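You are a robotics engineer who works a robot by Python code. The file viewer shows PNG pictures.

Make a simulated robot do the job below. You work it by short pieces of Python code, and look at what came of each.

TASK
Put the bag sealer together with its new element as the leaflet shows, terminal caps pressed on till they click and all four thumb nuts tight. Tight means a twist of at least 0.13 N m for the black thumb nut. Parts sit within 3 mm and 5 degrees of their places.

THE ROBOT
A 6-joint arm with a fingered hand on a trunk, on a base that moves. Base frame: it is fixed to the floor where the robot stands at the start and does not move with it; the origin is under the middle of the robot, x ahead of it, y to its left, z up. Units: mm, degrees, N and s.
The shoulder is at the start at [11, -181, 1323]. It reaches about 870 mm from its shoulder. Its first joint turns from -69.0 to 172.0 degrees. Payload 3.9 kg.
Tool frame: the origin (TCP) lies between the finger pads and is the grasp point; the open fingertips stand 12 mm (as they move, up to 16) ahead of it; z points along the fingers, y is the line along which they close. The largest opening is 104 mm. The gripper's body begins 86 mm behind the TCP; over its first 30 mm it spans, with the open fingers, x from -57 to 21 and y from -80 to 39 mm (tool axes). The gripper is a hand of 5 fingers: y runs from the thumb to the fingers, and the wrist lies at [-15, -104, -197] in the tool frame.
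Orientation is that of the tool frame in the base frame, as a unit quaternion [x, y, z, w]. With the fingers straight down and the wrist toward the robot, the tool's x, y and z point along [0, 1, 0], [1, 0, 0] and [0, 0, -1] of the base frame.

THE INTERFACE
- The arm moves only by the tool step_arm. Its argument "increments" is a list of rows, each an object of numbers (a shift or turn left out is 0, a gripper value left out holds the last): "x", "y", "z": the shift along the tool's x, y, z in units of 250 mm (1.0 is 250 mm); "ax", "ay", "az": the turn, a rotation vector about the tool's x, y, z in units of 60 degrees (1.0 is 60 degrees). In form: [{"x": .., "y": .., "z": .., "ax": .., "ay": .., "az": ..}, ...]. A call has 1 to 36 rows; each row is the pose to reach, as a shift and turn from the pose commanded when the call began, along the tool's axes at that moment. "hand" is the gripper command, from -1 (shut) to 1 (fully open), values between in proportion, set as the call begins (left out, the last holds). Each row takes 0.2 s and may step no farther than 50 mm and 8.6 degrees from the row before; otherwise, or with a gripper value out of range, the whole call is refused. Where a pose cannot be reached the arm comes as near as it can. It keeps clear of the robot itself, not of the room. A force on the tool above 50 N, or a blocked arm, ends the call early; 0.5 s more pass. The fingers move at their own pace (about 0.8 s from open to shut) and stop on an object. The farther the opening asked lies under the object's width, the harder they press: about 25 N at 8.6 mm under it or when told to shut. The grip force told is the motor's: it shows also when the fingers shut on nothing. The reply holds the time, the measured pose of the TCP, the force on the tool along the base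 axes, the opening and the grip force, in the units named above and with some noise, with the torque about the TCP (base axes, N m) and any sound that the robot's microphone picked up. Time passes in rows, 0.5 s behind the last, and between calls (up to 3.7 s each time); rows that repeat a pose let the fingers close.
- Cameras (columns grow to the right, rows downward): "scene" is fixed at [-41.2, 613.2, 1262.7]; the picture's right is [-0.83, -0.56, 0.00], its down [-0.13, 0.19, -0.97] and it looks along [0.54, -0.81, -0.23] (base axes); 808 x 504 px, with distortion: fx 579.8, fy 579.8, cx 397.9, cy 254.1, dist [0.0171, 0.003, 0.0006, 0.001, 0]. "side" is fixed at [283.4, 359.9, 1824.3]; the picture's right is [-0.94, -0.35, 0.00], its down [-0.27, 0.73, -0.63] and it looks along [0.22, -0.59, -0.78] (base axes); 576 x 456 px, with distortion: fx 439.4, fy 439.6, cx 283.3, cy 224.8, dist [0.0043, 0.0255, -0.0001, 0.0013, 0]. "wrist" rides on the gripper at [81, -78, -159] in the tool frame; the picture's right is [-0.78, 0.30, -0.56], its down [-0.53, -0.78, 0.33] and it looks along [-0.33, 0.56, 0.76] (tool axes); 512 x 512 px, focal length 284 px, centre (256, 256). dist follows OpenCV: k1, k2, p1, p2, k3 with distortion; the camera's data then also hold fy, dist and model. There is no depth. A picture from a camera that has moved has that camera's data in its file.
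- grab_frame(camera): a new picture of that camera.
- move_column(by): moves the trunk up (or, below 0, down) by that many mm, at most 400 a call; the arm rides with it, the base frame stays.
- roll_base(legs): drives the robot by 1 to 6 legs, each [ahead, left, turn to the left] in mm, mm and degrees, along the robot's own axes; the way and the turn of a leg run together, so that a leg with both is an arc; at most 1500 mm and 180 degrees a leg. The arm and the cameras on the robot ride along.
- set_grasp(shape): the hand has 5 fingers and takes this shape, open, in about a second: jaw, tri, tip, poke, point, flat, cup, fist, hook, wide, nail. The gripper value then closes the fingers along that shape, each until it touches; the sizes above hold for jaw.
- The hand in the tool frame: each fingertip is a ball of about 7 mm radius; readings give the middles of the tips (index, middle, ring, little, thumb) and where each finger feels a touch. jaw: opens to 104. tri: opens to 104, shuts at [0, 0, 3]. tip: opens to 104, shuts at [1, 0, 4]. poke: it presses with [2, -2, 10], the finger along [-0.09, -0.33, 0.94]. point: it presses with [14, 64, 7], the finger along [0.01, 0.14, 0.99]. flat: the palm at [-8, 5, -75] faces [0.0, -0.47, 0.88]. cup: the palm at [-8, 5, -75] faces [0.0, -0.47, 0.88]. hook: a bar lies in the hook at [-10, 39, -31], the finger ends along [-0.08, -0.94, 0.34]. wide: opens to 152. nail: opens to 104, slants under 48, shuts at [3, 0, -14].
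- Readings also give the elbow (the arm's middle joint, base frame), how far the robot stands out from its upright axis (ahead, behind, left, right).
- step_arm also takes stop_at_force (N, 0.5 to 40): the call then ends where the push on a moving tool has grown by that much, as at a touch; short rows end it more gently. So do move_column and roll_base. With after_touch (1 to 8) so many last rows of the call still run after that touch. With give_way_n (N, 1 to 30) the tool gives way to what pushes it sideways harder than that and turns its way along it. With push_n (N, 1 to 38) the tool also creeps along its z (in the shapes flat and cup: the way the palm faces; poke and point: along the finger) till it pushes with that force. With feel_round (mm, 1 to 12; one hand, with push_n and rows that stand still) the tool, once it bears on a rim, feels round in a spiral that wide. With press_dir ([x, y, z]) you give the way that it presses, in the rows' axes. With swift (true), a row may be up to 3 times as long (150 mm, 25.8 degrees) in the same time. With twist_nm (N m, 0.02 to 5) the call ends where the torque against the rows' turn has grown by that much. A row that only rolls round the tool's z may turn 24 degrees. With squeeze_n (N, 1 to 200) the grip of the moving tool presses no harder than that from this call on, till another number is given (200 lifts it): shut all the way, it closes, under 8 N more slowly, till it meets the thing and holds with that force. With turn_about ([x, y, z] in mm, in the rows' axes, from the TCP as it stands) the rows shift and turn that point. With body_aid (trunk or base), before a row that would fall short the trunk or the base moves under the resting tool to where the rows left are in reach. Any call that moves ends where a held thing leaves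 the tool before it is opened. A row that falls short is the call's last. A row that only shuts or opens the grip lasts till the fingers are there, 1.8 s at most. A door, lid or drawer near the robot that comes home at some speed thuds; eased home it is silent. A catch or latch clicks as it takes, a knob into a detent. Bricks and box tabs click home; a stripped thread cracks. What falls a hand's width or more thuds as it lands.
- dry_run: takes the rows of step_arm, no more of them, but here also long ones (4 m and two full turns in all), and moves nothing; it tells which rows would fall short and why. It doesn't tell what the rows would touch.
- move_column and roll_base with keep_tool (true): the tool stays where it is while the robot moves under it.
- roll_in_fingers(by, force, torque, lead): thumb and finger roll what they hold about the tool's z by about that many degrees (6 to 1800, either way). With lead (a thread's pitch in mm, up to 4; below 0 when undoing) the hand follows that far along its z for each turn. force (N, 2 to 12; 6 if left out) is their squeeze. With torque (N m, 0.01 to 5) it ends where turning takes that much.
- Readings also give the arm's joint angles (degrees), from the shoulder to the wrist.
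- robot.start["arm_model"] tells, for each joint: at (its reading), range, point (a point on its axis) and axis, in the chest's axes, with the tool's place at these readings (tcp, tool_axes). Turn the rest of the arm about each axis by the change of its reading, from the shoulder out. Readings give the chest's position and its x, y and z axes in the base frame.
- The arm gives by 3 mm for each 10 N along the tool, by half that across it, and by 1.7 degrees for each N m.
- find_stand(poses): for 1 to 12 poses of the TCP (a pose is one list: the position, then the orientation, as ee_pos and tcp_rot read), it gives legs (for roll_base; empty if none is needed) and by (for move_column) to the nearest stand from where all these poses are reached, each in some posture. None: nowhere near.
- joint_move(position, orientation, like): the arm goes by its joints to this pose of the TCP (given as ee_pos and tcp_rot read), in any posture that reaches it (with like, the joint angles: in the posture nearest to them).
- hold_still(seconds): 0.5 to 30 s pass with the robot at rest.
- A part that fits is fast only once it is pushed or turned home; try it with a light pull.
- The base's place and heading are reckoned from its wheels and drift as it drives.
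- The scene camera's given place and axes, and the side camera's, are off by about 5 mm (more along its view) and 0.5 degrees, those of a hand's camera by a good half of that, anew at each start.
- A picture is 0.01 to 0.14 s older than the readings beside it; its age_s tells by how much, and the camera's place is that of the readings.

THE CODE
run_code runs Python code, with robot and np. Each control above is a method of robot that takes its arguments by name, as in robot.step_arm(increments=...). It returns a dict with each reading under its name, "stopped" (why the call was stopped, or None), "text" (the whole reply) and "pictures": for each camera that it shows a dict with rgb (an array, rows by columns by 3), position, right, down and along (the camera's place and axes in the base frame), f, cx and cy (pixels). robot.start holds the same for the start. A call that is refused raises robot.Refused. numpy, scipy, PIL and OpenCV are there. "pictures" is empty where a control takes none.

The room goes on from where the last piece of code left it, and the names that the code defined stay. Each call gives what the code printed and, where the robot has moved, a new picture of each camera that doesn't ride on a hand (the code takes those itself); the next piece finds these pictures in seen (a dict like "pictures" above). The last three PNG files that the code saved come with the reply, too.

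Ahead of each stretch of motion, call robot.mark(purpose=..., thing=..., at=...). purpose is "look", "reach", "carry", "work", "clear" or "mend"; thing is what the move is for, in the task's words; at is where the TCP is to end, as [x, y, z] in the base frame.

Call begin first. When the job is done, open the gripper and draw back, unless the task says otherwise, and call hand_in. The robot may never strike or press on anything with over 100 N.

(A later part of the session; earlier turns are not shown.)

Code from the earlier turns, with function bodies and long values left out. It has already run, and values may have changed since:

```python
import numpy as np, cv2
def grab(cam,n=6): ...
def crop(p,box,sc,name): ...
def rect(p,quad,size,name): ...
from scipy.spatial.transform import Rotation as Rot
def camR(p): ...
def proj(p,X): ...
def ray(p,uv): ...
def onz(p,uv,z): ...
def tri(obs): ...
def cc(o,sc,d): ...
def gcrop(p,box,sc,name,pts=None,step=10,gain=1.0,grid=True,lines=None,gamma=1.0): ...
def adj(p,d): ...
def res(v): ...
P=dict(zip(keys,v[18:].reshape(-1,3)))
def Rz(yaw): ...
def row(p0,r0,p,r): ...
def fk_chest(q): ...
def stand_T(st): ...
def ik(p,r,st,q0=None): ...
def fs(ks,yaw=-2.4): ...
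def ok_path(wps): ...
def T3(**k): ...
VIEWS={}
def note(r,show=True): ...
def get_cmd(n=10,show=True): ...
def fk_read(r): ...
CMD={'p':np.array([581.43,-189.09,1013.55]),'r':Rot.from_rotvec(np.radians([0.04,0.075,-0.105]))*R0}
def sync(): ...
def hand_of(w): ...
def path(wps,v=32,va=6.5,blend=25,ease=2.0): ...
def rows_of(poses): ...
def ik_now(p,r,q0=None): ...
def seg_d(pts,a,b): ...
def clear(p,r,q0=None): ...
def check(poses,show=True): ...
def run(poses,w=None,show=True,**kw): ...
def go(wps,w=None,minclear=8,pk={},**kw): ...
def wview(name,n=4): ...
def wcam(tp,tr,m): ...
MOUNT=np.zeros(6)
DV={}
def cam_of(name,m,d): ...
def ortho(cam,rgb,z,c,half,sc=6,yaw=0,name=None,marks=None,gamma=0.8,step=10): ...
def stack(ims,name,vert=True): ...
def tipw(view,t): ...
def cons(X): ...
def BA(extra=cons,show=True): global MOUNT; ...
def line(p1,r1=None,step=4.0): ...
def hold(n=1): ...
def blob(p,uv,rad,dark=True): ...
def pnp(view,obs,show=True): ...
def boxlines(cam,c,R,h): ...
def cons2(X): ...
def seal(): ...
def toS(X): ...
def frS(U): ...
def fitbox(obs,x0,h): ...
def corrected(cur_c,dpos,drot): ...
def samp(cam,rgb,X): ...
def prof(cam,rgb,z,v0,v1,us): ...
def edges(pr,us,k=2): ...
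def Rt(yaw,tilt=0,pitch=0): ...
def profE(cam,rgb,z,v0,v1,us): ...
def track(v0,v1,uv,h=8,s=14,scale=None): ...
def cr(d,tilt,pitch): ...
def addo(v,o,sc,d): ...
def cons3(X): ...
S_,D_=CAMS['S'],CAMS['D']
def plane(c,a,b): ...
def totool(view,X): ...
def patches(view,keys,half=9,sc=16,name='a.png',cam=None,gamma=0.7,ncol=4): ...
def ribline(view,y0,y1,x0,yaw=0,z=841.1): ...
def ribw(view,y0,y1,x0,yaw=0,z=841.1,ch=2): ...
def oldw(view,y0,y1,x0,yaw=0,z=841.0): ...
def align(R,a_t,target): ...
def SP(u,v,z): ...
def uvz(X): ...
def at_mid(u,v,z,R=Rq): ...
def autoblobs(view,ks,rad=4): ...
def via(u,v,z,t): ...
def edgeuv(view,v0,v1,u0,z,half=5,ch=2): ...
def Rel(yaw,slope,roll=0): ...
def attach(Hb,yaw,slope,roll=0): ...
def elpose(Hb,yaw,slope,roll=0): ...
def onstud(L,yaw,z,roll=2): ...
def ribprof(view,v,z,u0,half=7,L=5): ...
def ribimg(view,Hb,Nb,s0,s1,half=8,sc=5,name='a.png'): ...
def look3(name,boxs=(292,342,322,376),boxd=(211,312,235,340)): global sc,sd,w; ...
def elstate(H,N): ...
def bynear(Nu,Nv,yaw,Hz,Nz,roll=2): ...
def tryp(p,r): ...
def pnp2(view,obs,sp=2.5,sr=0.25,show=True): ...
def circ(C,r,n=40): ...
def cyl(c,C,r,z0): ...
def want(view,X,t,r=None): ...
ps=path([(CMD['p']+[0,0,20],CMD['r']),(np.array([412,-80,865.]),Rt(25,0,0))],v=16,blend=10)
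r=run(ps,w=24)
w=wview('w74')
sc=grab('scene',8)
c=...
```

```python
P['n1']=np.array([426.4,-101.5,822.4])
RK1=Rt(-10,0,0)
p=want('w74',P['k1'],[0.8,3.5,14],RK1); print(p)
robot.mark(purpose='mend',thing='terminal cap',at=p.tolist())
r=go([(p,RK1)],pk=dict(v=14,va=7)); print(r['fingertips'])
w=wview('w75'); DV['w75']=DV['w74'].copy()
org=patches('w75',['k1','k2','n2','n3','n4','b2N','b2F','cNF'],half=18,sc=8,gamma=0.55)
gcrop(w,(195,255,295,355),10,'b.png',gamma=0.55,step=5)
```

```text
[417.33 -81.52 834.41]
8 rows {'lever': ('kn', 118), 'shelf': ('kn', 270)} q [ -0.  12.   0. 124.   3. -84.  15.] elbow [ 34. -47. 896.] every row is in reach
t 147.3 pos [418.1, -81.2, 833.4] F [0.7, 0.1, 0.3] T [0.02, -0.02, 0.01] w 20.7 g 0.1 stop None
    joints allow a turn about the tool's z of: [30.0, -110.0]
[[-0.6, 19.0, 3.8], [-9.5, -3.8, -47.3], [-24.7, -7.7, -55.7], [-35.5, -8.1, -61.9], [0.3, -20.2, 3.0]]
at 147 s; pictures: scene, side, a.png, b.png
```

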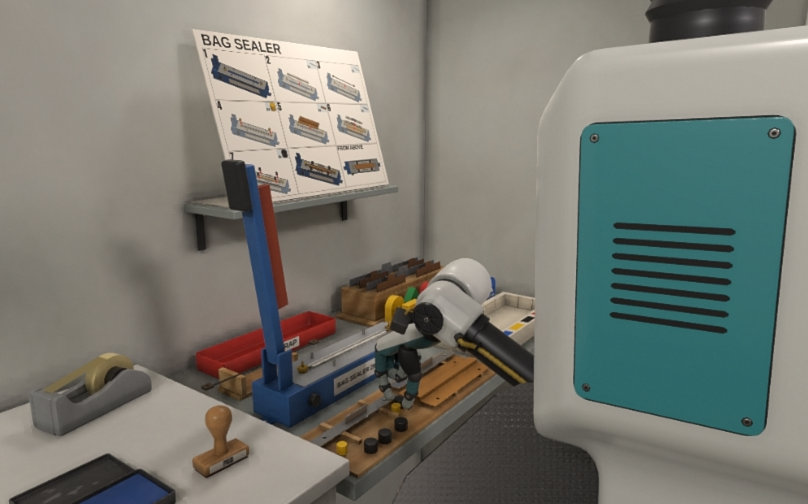

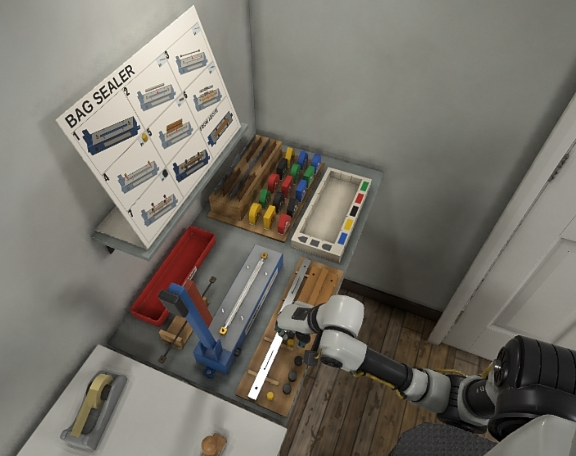

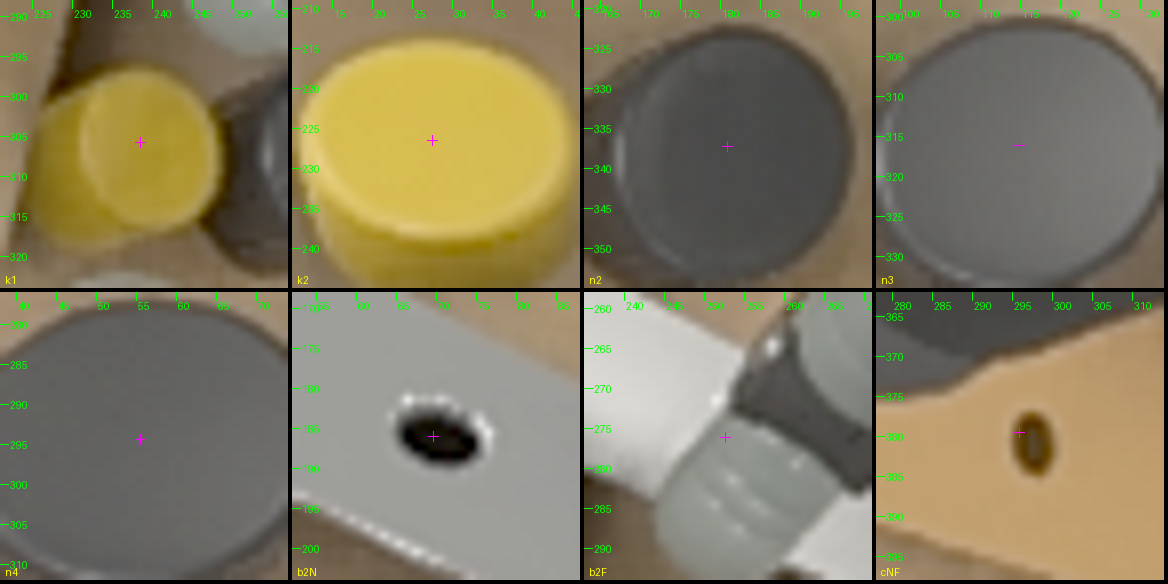

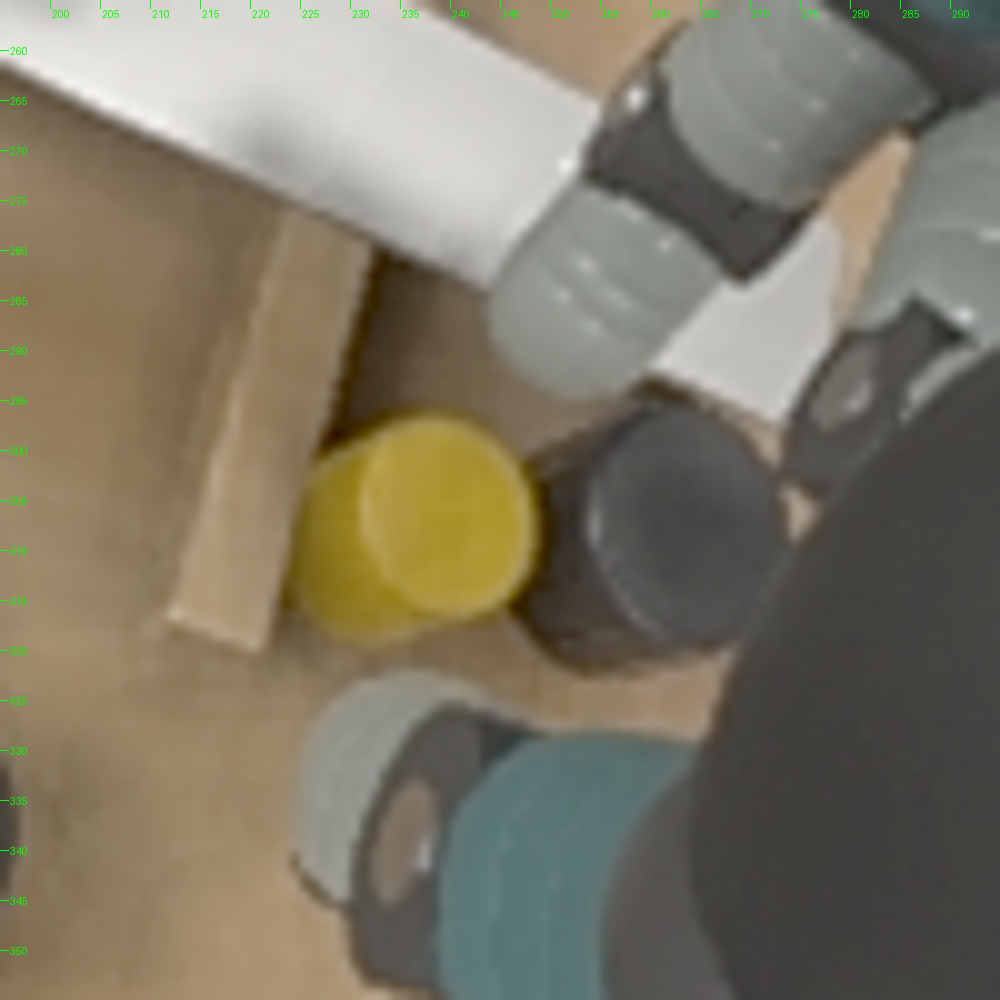

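```python
c=pnp2('w75',dict(k1=(239.7,306.4),k2=(27.7,226.4),n2=(181.6,338.2),n3=(115.5,316.6),b2N=(70.4,186.2),cNF=(297.6,381.0)))
print('cap',totool('w75',onz(c,(239.7,306.4),821.5)))
P['n1']=onz(c,(263.5,307.2),822.4); print('n1',P['n1'])
CT=wcam(np.zeros(3),Rot.identity(),MOUNT)
def sph(Cc,rad,n=48):
    d=np.array(Cc,float)-CT['position']; L=np.linalg.norm(d); d/=L; a=np.cross(d,[0,0,1.]); a/=np.linalg.norm(a); b=np.cross(d,a)
    t=np.linspace(0,2*np.pi,n); return proj(CT,np.array(Cc)+rad*(np.cos(t)[:,None]*a+np.sin(t)[:,None]*b))
print(onz(CT,(252.4,286.2),3.9),onz(CT,(235.5,333),3.0))
ims=[gcrop(w,(215,270,275,350),9,'t.jpg',gamma=0.55,step=5,lines=[sph([0.2,18.0,3.9],6.5),sph([0.4,-20.2,3.0],7)]),
     gcrop(VIEWS['w72'],(215,270,275,350),9,'t.jpg',gamma=0.55,step=5,lines=[sph([1.0,18.2,4.0],6.5),sph([0.6,-21.2,3.1],7)])]
stack(ims,'a.png',vert=False)
```

```text
w75 [ 0.54  0.88 -0.39  0.12 -0.09 -0.  ] {'k1': [0.0, 0.1], 'k2': [0.2, 0.0], 'n2': [0.1, -0.1], 'n3': [-0.2, 0.2], 'b2N': [-0.1, -0.2], 'cNF': [-0.1, -0.1]}
cap [ 0.42  2.87 12.53]
n1 [ 426.65 -100.69  822.4 ]
[ 0.45 18.04  3.9 ] [  0.73 -19.61   3.  ]
at 147 s; pictures: a.png
```

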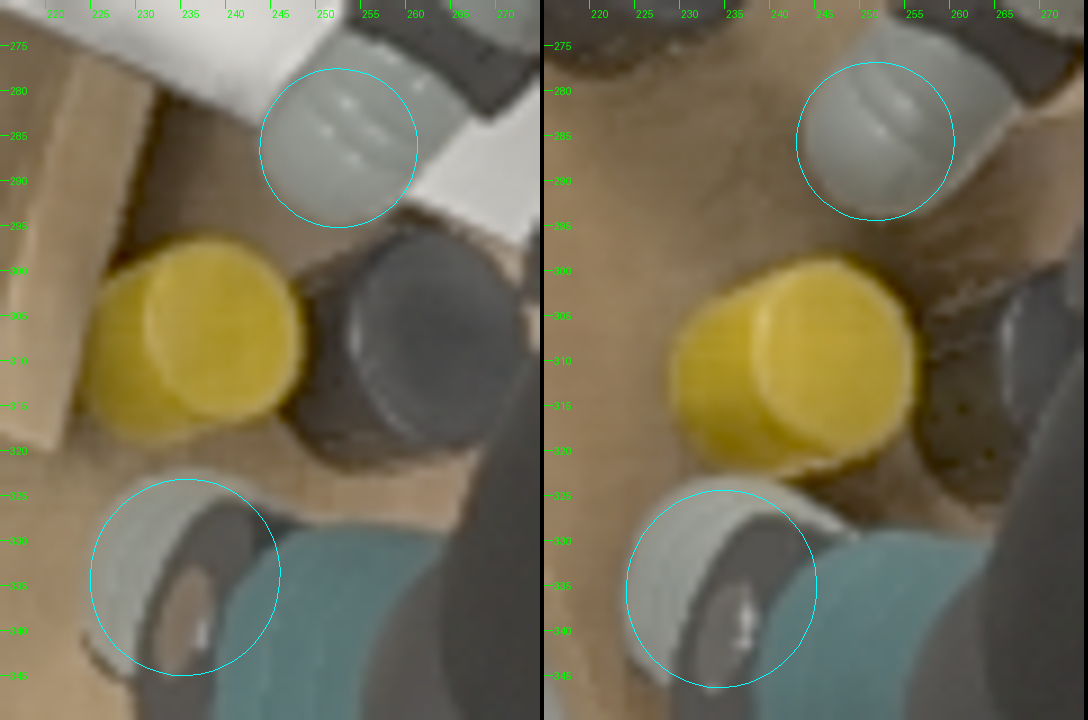

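```python
K=onz(c,(239.7,306.4),821.5)
p1=want('w75',K,[0.4,0.2,10.5]); p2=want('w75',K,[0.4,0.4,2.6]); p3=want('w75',K,[0.4,1.0,1.3])
ps=[(p1,RK1)]*2+[((p1+p2)/2,RK1),(p2,RK1),(p3,RK1)]
r=run(ps,w=17.5); print(r['fingertips'])
w=wview('w76'); DV['w76']=DV['w75'].copy()
def capfit(view,t,rad=7.25,h=13.5,box=(215,270,275,350),sc=12,name='a.png',up=None):
    p,r_=VIEWS[view]['cmd']; up=r_.inv().apply([0,0,1.]) if up is None else np.array(up,float)
    a=np.cross(up,[0,1,0]); a/=np.linalg.norm(a); b=np.cross(up,a); th=np.linspace(0,2*np.pi,48)[:,None]
    L=[proj(CT,np.array(t)+rad*(np.cos(th)*a+np.sin(th)*b)-k*up) for k in (0,h)]
    ft=VIEWS[view]['read']['fingertips']
    return gcrop(VIEWS[view],box,sc,name,gamma=0.55,step=5,lines=L+[sph(ft[0],6.5),sph(ft[4],7)])
capfit('w76',[0.4,1.0,1.3])
```

```text
t 149.1 pos [418.6, -81.5, 823.7] F [-0.7, 0.3, 0.2] T [-0.01, 0.0, 0.0] w 16.9 g 0.1 stop None
    joints allow a turn about the tool's z of: [30.0, -110.0]
[[0.1, 15.5, 4.0], [-8.2, -4.1, -46.8], [-24.7, -7.7, -55.7], [-35.5, -8.1, -61.9], [-0.4, -16.7, 2.6]]
at 149 s; pictures: scene, side, a.png
```

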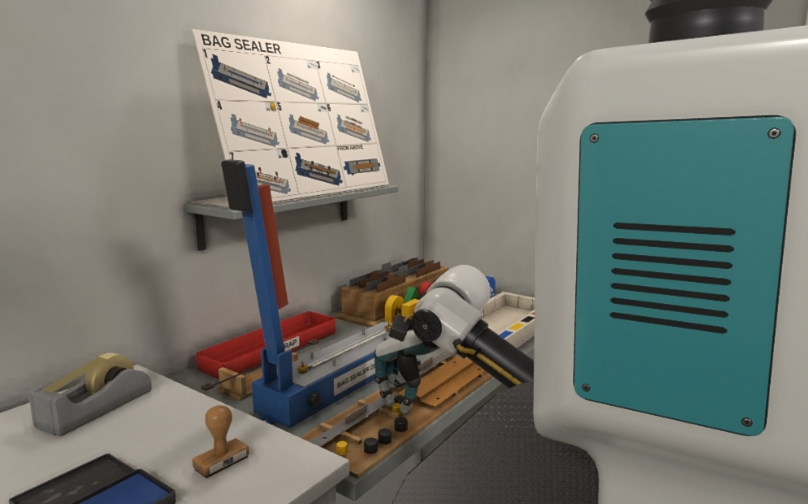

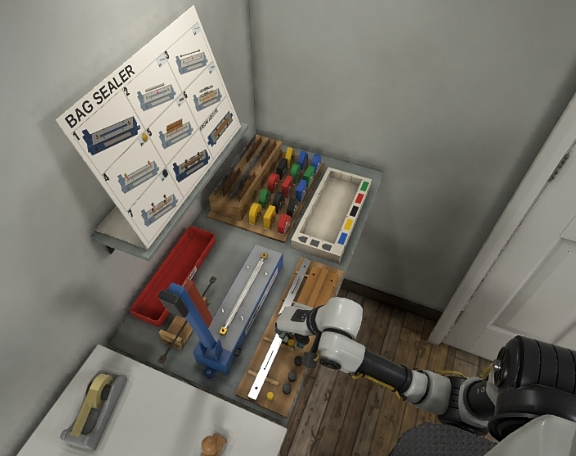

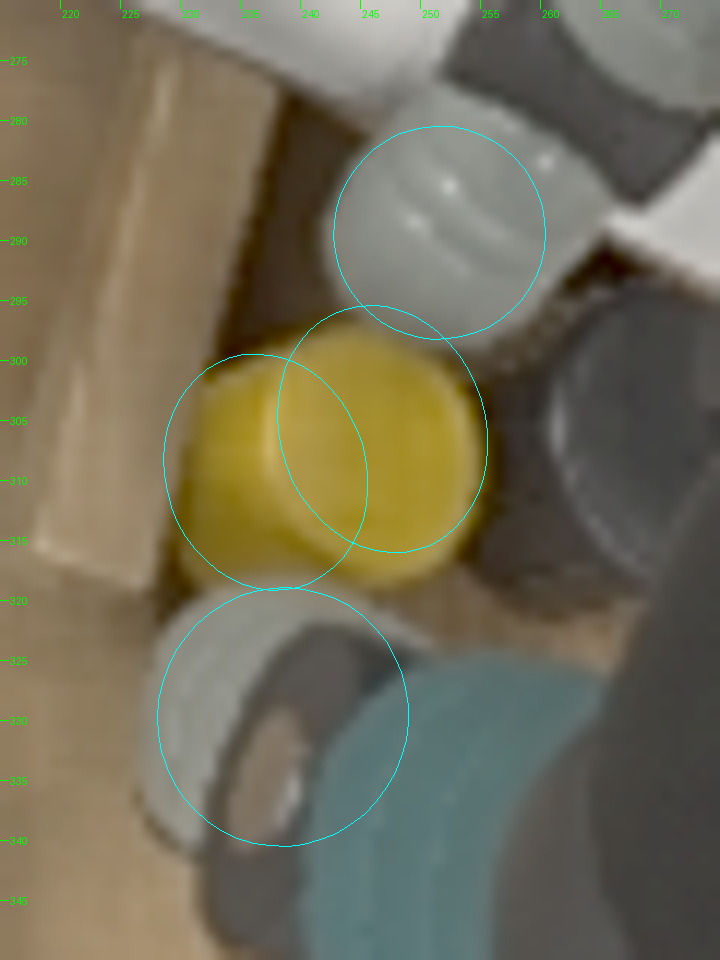

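```python
org=patches('w76',['k2','n2','n3','n1','b2N','cNF'],half=18,sc=8,gamma=0.55)
for z in (1,2,3): print(onz(CT,(246.0,308.3),z))
print(onz(CT,(250.8,290.2),4.0),onz(CT,(237.6,329.0),2.8))
```

```text
[ 0.61 -1.29  1.  ]
[ 0.13 -0.82  2.  ]
[-0.35 -0.34  3.  ]
[ 0.51 14.52  4.  ] [  0.38 -16.57   2.8 ]
at 149 s; pictures: a.png
```

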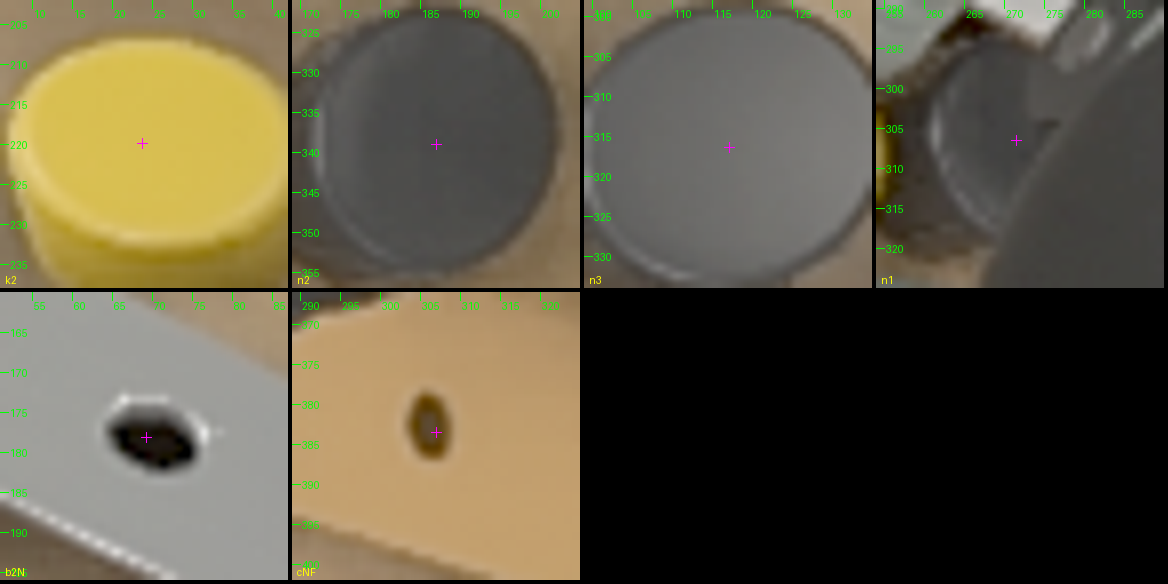

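```python
p=CMD['p']+RK1.apply([-0.1,-0.9,1.6])
r=run([(p,RK1)]*4,w=0,squeeze_n=5); print(r['fingertips'])
w=wview('w77')
capfit('w77',[0.4,-0.5,0.5])
```

```text
t 150.4 pos [418.6, -81.3, 823.1] F [0.2, 0.2, 2.0] T [0.01, -0.02, 0.02] w 9.5 g 4.5 stop None
    mean force: [0.37, 0.12, 1.33]
    touch: [[1.3, 7.4, 3.6], -, -, -, [0.5, -8.9, 2.8]]
    joints allow a turn about the tool's z of: [30.0, -110.0]
[[1.0, 11.0, 4.4], [-8.1, -2.8, -52.8], [-25.0, -6.7, -60.9], [-35.6, -8.1, -66.9], [-0.1, -13.4, 3.4]]
at 150 s; pictures: scene, side, a.png
```

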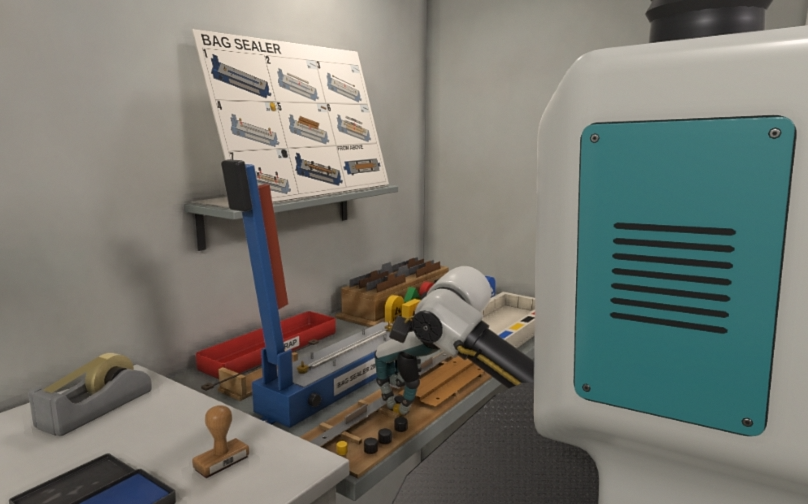

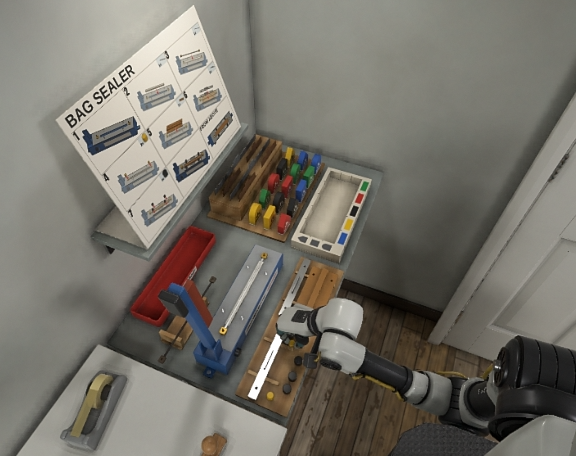

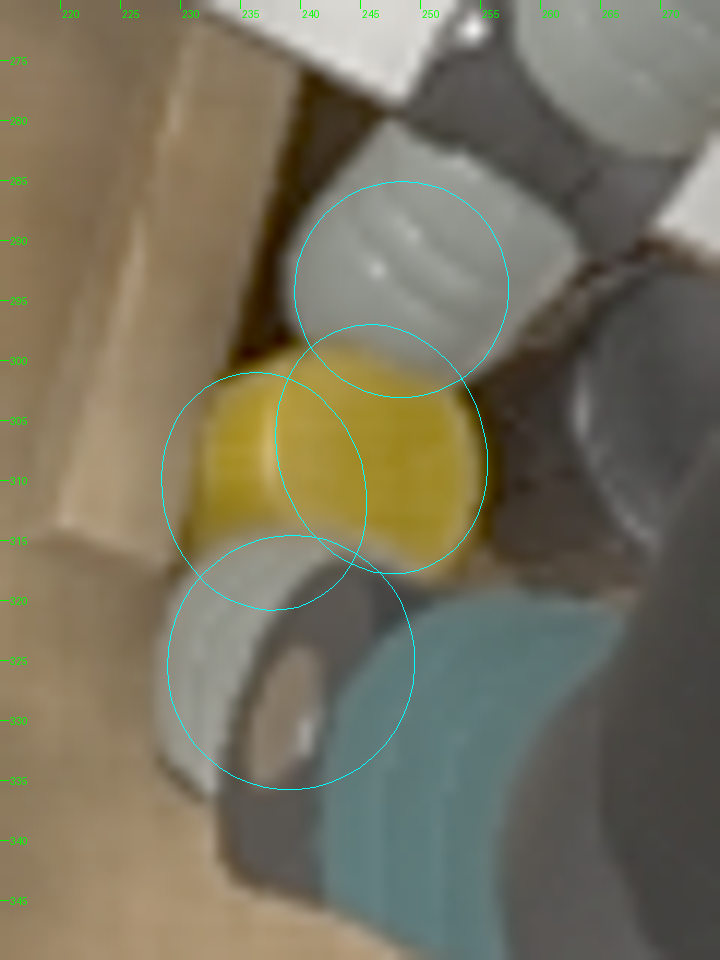

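```python
RB=Rt(0,0,0)
pB=SP(0,-118,874.3+9+13.5)-RB.apply([0.4,-0.8,1.5]); print(pB)
robot.mark(purpose='carry',thing='terminal cap',at=pB.tolist())
p0=CMD['p'].copy()
ps=[(p0+[0,0,3],RK1),(p0+[0,0,10],RK1)]
sv=dict(CMD); CMD['p']=p0+[0,0,10]
ps+=path([(p0+[5,-5,55],RK1),(np.array([520,-225,915.]),RB),(pB+[0,0,8],RB),(pB,RB)],v=30,blend=18); CMD.update(sv)
worst,tx=check(ps); assert 'every row' in tx
r=run(ps); print(r['fingertips'])
w=wview('w78'); DV['w78']=np.zeros(6)
org=patches('w78',['tB','tBtop','sFF','spFB','spFF','sFB','b1F'],half=14,sc=10)
capfit('w78',[0.4,-0.8,1.5],name='b.png',box=(205,270,275,350))
sc=grab('scene',8); gcrop(sc,(375,295,405,335),20,'c.png',gamma=0.8,step=5,pts=proj(S_,[P['tB'],P['tBtop']]))
```

```text
[ 564.03 -269.32  898.3 ]
14 rows {'lever': ('kn', 120), 'shelf': ('kn', 132)} q [ 33.  37.   0.  81.  38. -76.  -6.] elbow [ 179. -176. 1006.] every row is in reach
t 154.1 pos [564.3, -269.2, 898.6] F [0.2, 0.1, -0.8] T [-0.02, -0.02, 0.0] w 8.9 g 4.9 stop None
    touch: [[1.9, 6.7, 3.5], -, -, -, [2.0, -7.9, 3.1]]
    joints allow a turn about the tool's z of: [120.0, -50.0]
[[1.0, 11.0, 4.4], [-7.9, -1.8, -57.6], [-24.9, -4.4, -63.7], [-36.4, -6.1, -68.7], [1.0, -13.9, 3.6]]
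at 154 s; pictures: scene, side, a.png, b.png, c.png
```

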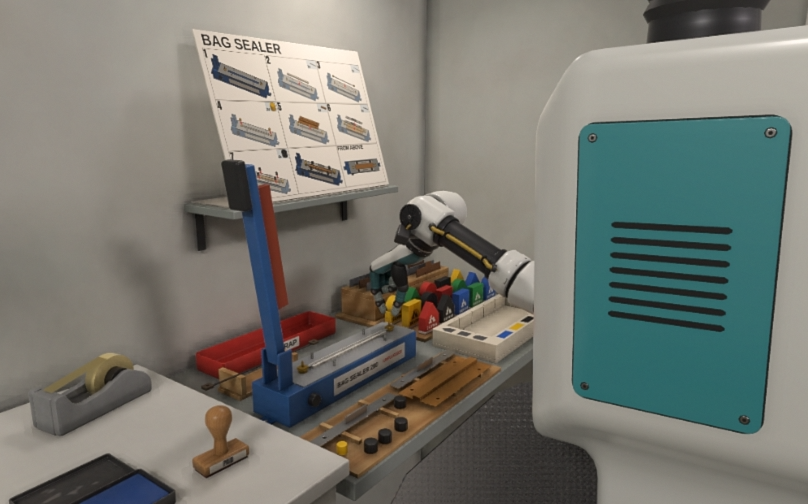

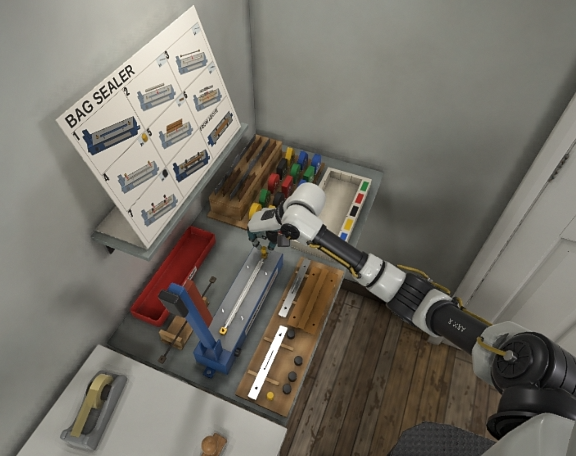

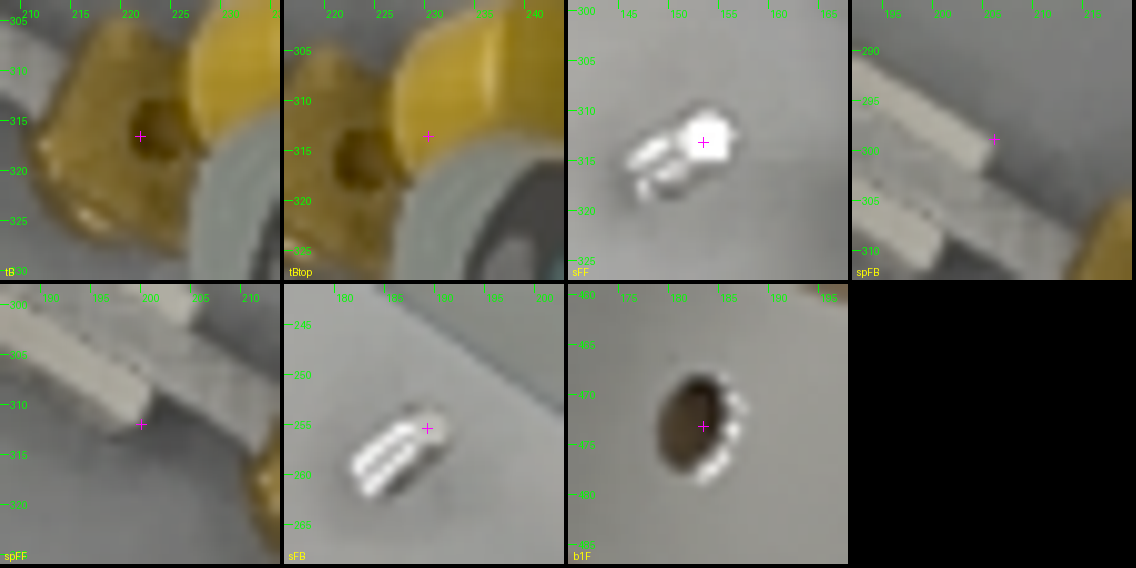

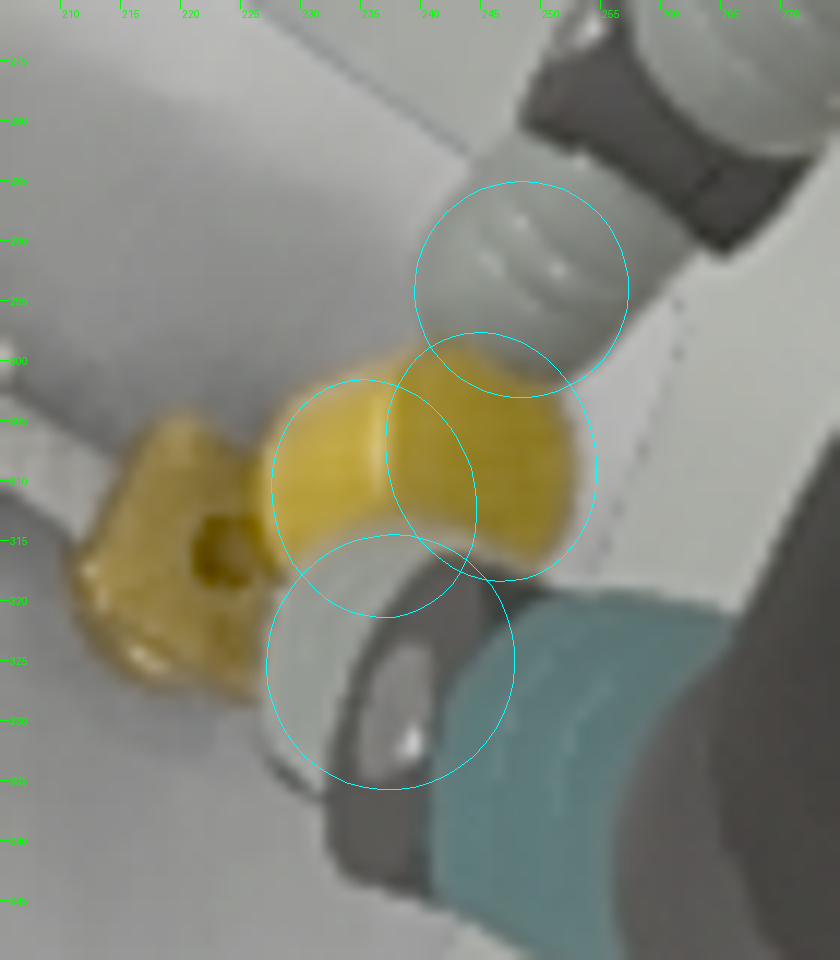

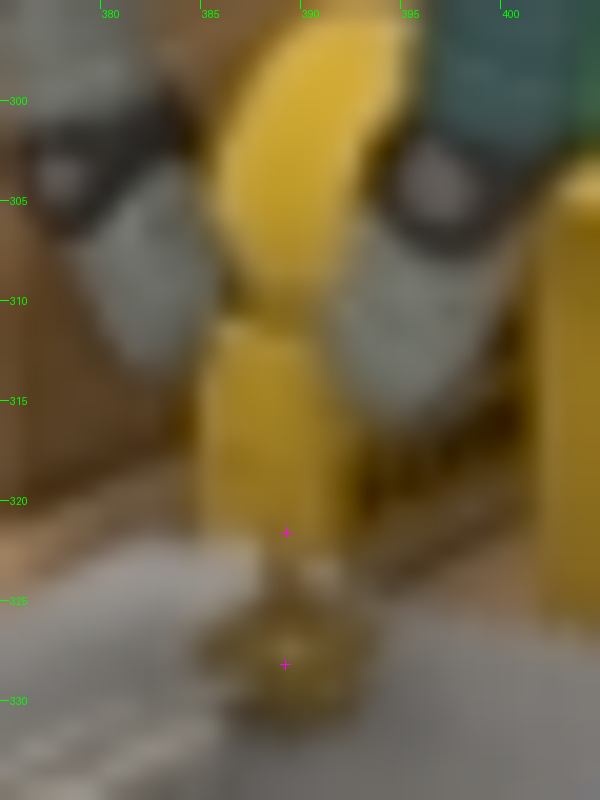

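```python
c=pnp2('w78',dict(sFF=(154.0,312.7),sFB=(189.3,255.3),spFB=(206.2,299.3),spFF=(199.5,312.0),b1F=(182.4,473.0)),sp=1.0,sr=0.15)
print('post tip in tool',totool('w78',P['tBtop']),'hole',uvz(onz(c,(223.7,315.8),864.2)))
for z in (1,2,3): print(onz(CT,(244.7,308.8),z), onz(CT,(234.6,311.3),z+13.5))
ims=[capfit('w78',t,name='t.jpg',box=(220,290,260,325),sc=14) for t in ([1.4,-0.8,1.5],[1.0,-0.5,2.2])]
stack(ims,'a.png',vert=False)
```

```text
w78 [-0.07 -0.02  0.49 -0.08  0.    0.23] {'sFF': [-0.6, 0.2], 'sFB': [0.1, 0.1], 'spFB': [-0.2, -0.4], 'spFF': [0.4, -0.1], 'b1F': [0.2, 0.0]}
post tip in tool [ 0.48 -0.85 24.31] hole [  -0.02 -117.93  864.2 ]
[ 1.42 -2.12  1.  ] [ 1.97 -1.61 14.5 ]
[ 0.94 -1.65  2.  ] [ 1.53 -1.18 15.5 ]
[ 0.47 -1.18  3.  ] [ 1.09 -0.74 16.5 ]
at 154 s; pictures: a.png
```

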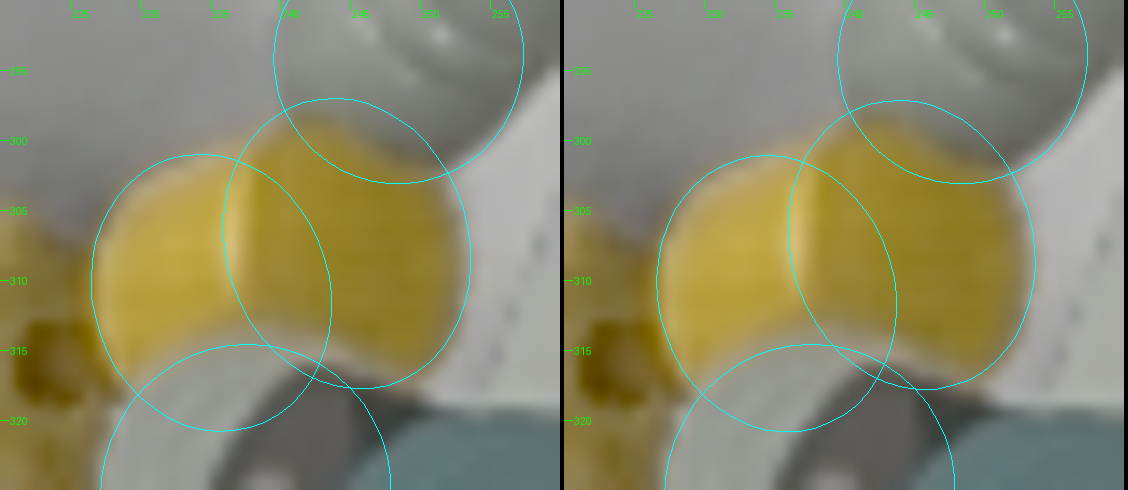

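```python
p1=CMD['p']+RB.apply([-1.1,0,4]); p2=CMD['p']+RB.apply([-1.1,0,19.5]); print(p2)
robot.mark(purpose='carry',thing='terminal cap',at=p2.tolist())
ps=[(p1,RB)]+[(p1+(p2-p1)*k/8,RB) for k in range(1,9)]
r=run(ps,stop_at_force=3); print(r['fingertips'])
w=wview('w79'); DV['w79']=DV['w78'].copy()
capfit('w79',[1.2,-0.8,1.8],name='b.png',box=(205,270,275,350))
sc=grab('scene',8); gcrop(sc,(375,300,405,335),20,'c.png',gamma=0.8,step=5,pts=proj(S_,[P['tB'],P['tBtop']]))
```

```text
[ 564.03 -270.42  878.8 ]
t 156.1 pos [565.0, -270.2, 882.2] F [-0.2, 0.1, 0.7] T [0.01, 0.04, 0.05] w 8.8 g 5.1 stop None
    touch: [[1.4, 7.1, 4.3], -, -, -, [0.9, -7.1, 2.8]]
    joints allow a turn about the tool's z of: [120.0, -50.0]
cmd [ 563.88 -270.34  879.09] rot err [ 0.03 -0.01 -0.03] rms 0.4528226665016869
[[0.8, 12.4, 3.9], [-7.9, -1.8, -57.6], [-24.9, -4.4, -63.7], [-36.4, -6.1, -68.7], [1.0, -13.8, 3.5]]
at 156 s; pictures: scene, side, b.png, c.png
```

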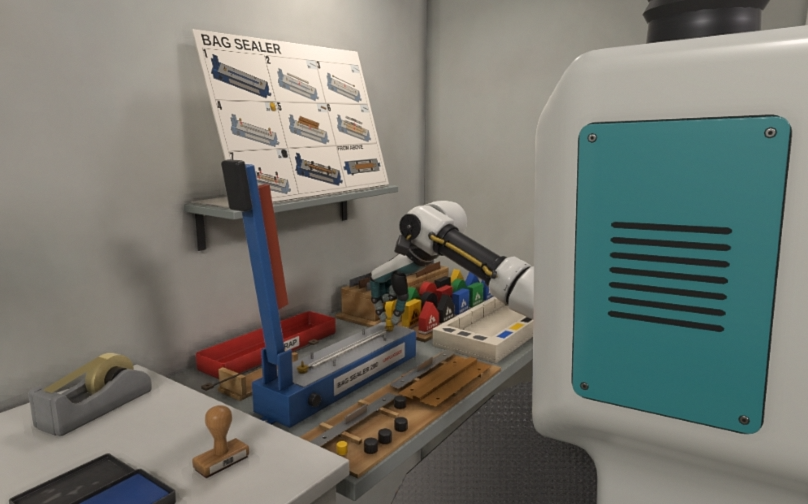

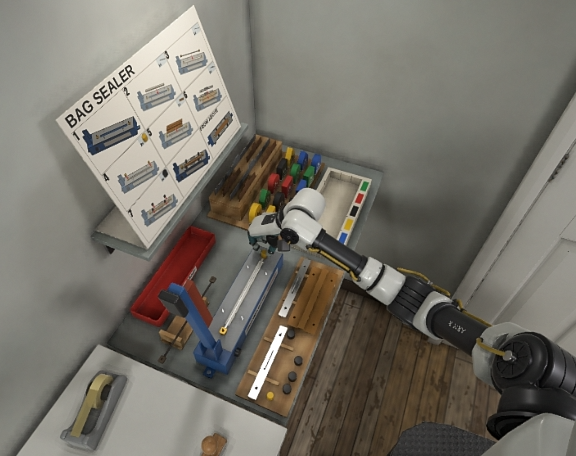

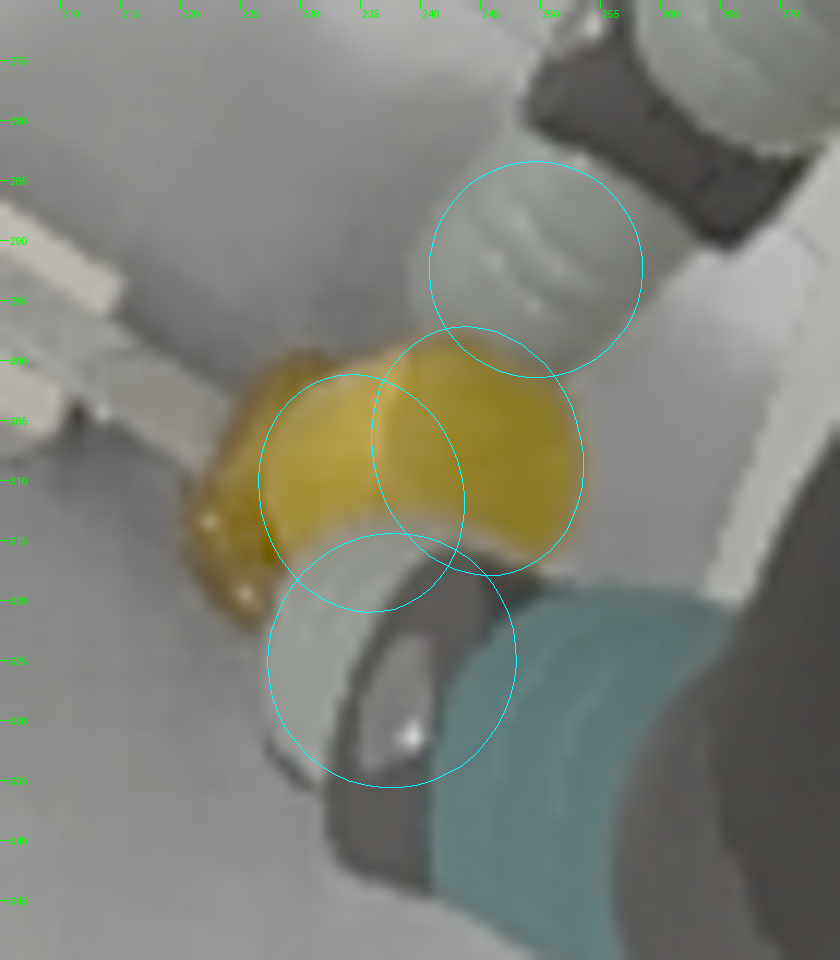

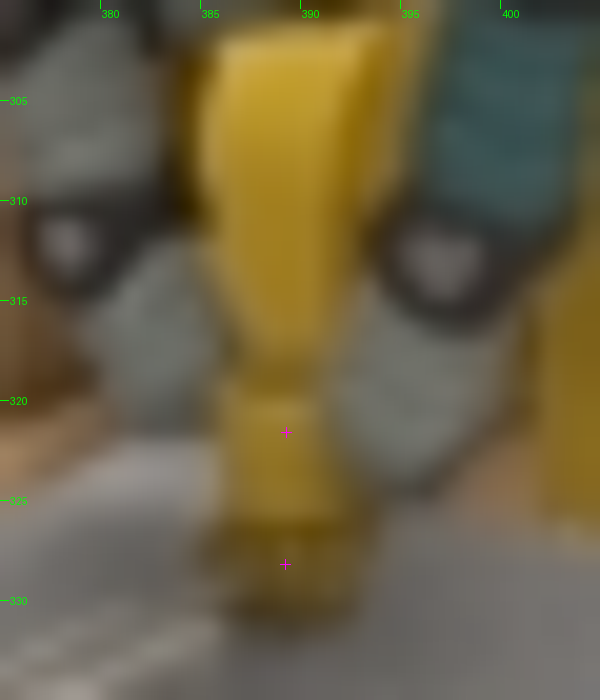

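```python
print(r['text'])
g=robot.grab_frame(camera='wrist'); print(g['text'])
org=patches('w79',['sFF','spFB','spFF','sFB','b1F'],half=14,sc=10)
```

```text
time_s: 156.1
ee_pos: [565.0, -270.2, 882.2]
tcp_rot: [0.706, 0.708, 0.001, 0.001]
wrist_force: [-0.2, 0.1, 0.7]
torque: [0.01, 0.04, 0.05]
width: 8.8
gripper_force: 5.1
shape: tip
fingertips: [[0.8, 12.4, 3.9], [-7.9, -1.8, -57.6], [-24.9, -4.4, -63.7], [-36.4, -6.1, -68.7], [1.0, -13.8, 3.5]]
touch: [[1.4, 7.1, 4.3], -, -, -, [0.9, -7.1, 2.8]]
joint angles: [30.8, 36.7, 0.0, 81.0, 37.9, -73.9, -5.9]
elbow: [175.0, -173.3, 1001.1]
joints allow a turn about the tool's z of: [120.0, -50.0]
trunk travel left (down, up): [-326.0, 132.0]
robot x, y, heading: [0.3, 205.1, -0.1]
stands out: [607.0, 284.0, 284.0, 537.0]
chest position: [-13.5, 201.1, 1221.6]
chest axes: [[0.9988, -0.0011, -0.0484], [0.0012, 1.0, 0.0035], [0.0484, -0.0035, 0.9988]]
taken
at 156 s; pictures: a.png
```

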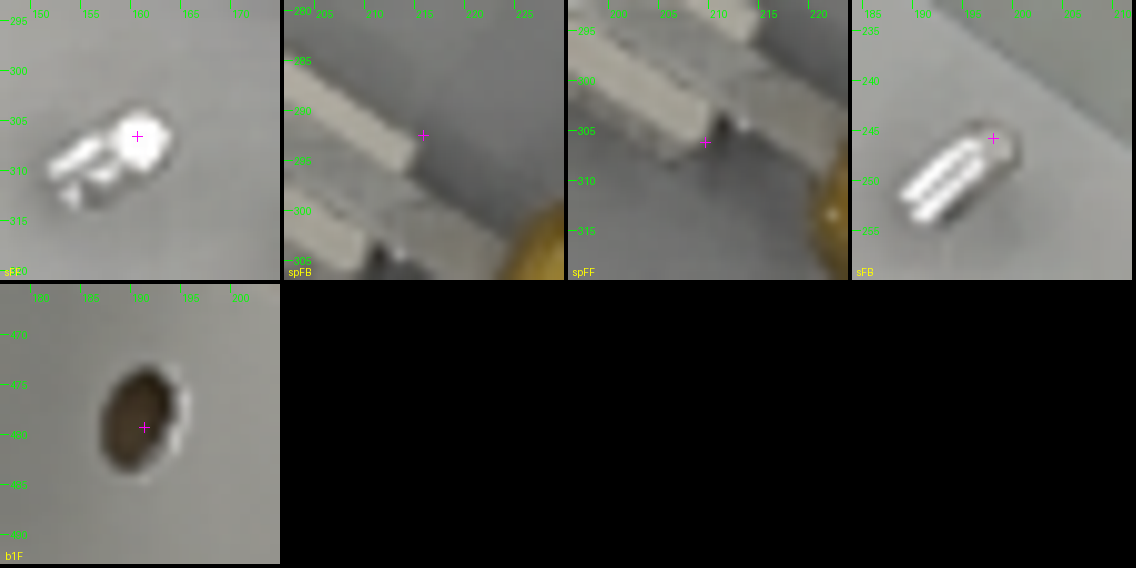

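```python
c=pnp2('w79',dict(sFF=(161.0,307.1),sFB=(198.1,246.6),spFB=(215.4,293.2),spFF=(209.3,306.2),b1F=(190.7,478.5)),sp=2.5,sr=0.15)
print(uvz(tipw('w79',[0,0,0])),uvz(tipw('w79',[1.2,-0.8,1.8])),uvz(tipw('w79',[1.2,-0.8,15.3])))
print(VIEWS['w79']['position']-VIEWS['w78']['position'])
```

```text
w79 [-0.29  0.37  2.11 -0.1   0.01  0.28] {'sFF': [-0.3, -0.1], 'sFB': [-0.2, 0.0], 'spFB': [0.2, -0.2], 'spFF': [0.0, 0.5], 'b1F': [0.3, -0.0]}
[   0.41 -119.03  881.2 ] [  -0.45 -117.87  879.4 ] [  -0.45 -117.89  865.9 ]
[  0.   -2.8 -16.2]
at 156 s; pictures: none, as the robot has not moved
```

```python
p0=CMD['p'].copy()
robot.mark(purpose='work',thing='terminal cap',at=(p0+[0,0,-5]).tolist())
ps=[(p0+[0,0,-k],RB) for k in (1.2,2.4,3.6,4.8)]+[(p0+[0,0,-4.8],RB)]*2
r=run(ps,stop_at_force=12); print(r['fingertips'])
w=wview('w80'); DV['w80']=DV['w78'].copy()
capfit('w80',[1.2,-0.8,1.8],name='b.png',box=(205,270,275,350))
sc=grab('scene',8); gcrop(sc,(375,300,405,335),20,'c.png',gamma=0.8,step=5,pts=proj(S_,[P['tB'],P['tBtop']]))
```

```text
t 157.5 pos [564.8, -270.3, 877.1] F [-0.6, 0.4, 3.6] T [0.01, 0.02, 0.02] w 8.8 g 5.0 stop None
    mean force: [-0.92, -0.44, 4.73]
    touch: [[0.9, 6.7, 2.6], -, -, -, [0.5, -8.4, 1.9]]
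    joints allow a turn about the tool's z of: [120.0, -50.0]
cmd [ 563.85 -270.24  874.3 ] rot err [-0.03  0.02  0.02] rms 0.5013827710749421
[[0.4, 11.0, 3.8], [-7.9, -1.8, -57.6], [-24.9, -4.4, -63.7], [-36.4, -6.1, -68.7], [1.0, -13.8, 3.5]]
at 158 s; pictures: scene, side, b.png, c.png
```

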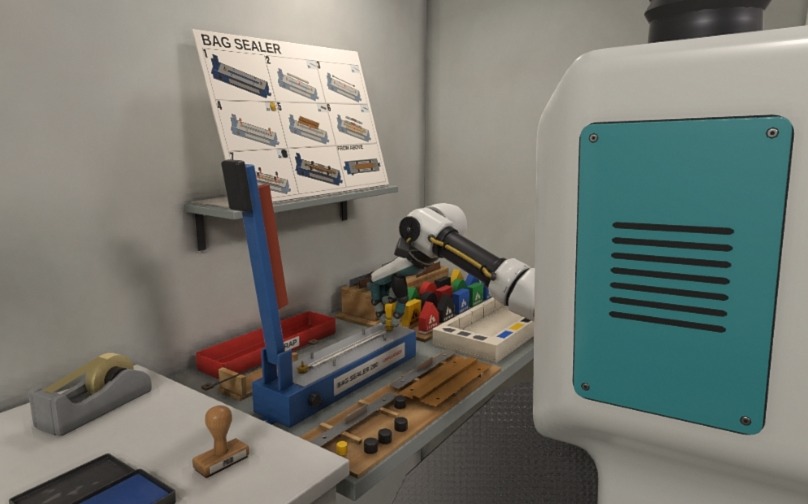

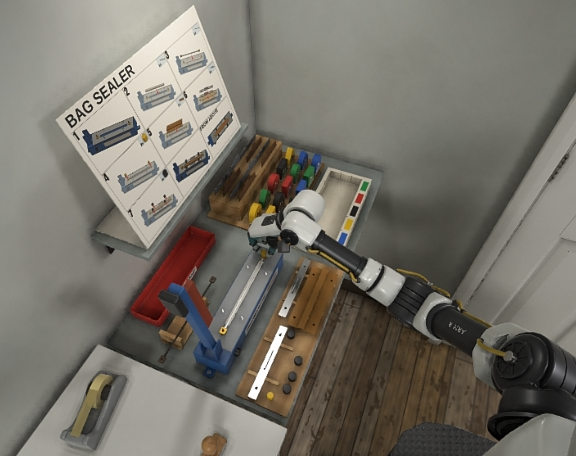

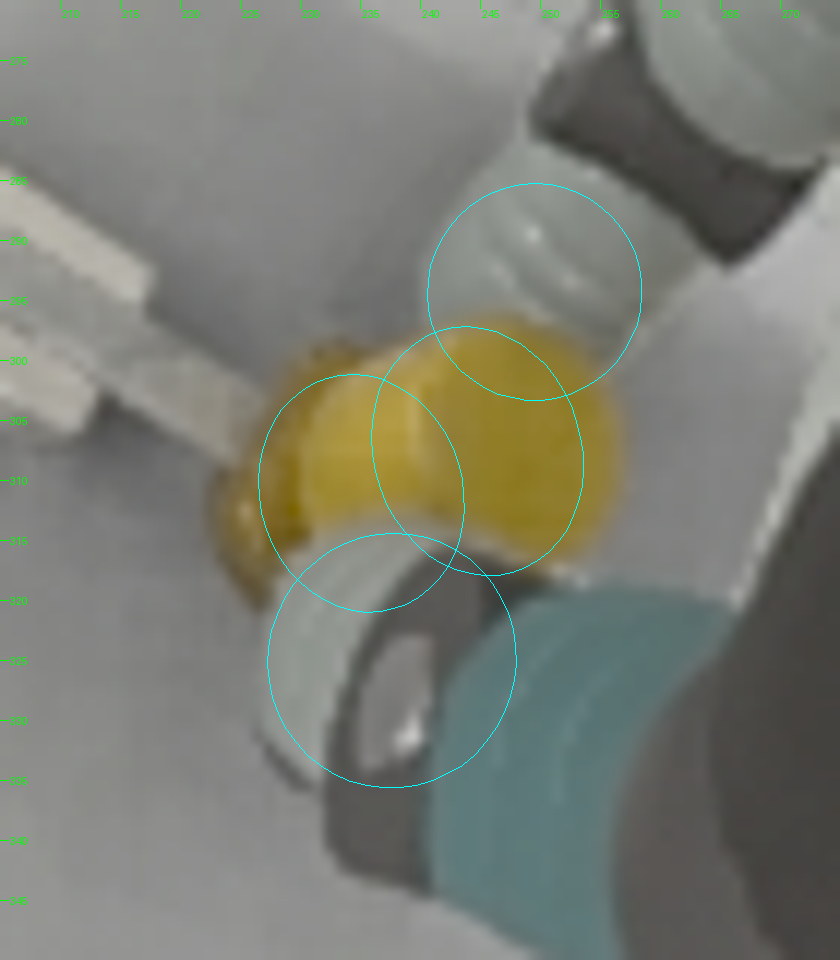

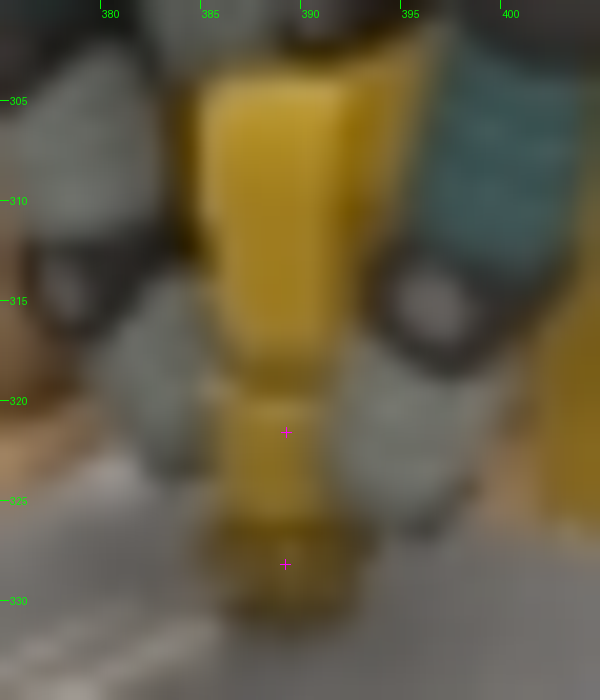

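```python
RK2=Rt(42,13,0)
up=RK2.inv().apply([0,0,1.]); print(up)
tk=np.array([0.6,-0.9,3.6])+3.2*up   # cap's top centre in the tool frame when gripped
pg=P['k2']-RK2.apply(tk); ph=pg+[0,0,17]; print(tk,pg)
robot.mark(purpose='clear',thing='terminal cap',at=(CMD['p']+[0,0,30]).tolist())
p0=CMD['p']+[0,0,1.5]
sv=dict(CMD); CMD['p']=p0
ps=[(p0,RB)]*2+path([(p0+[0,0,32],RB),(np.array([470,-90,915.]),Rt(25,8,0)),(ph+[0,-5,35],RK2),(ph,RK2)],v=36,blend=20); CMD.update(sv)
worst,tx=check(ps)
```

```text
[ 0.22  0.   -0.97]
[ 1.32 -0.9   0.48] [422.49  53.5  821.63]
16 rows {'lever': ('kn', 53), 'shelf': ('kn', 133)} q [ 11.   8.   0. 118.  41. -99. -21.] elbow [ 99. -25. 900.] every row is in reach
at 158 s; pictures: scene, side
```

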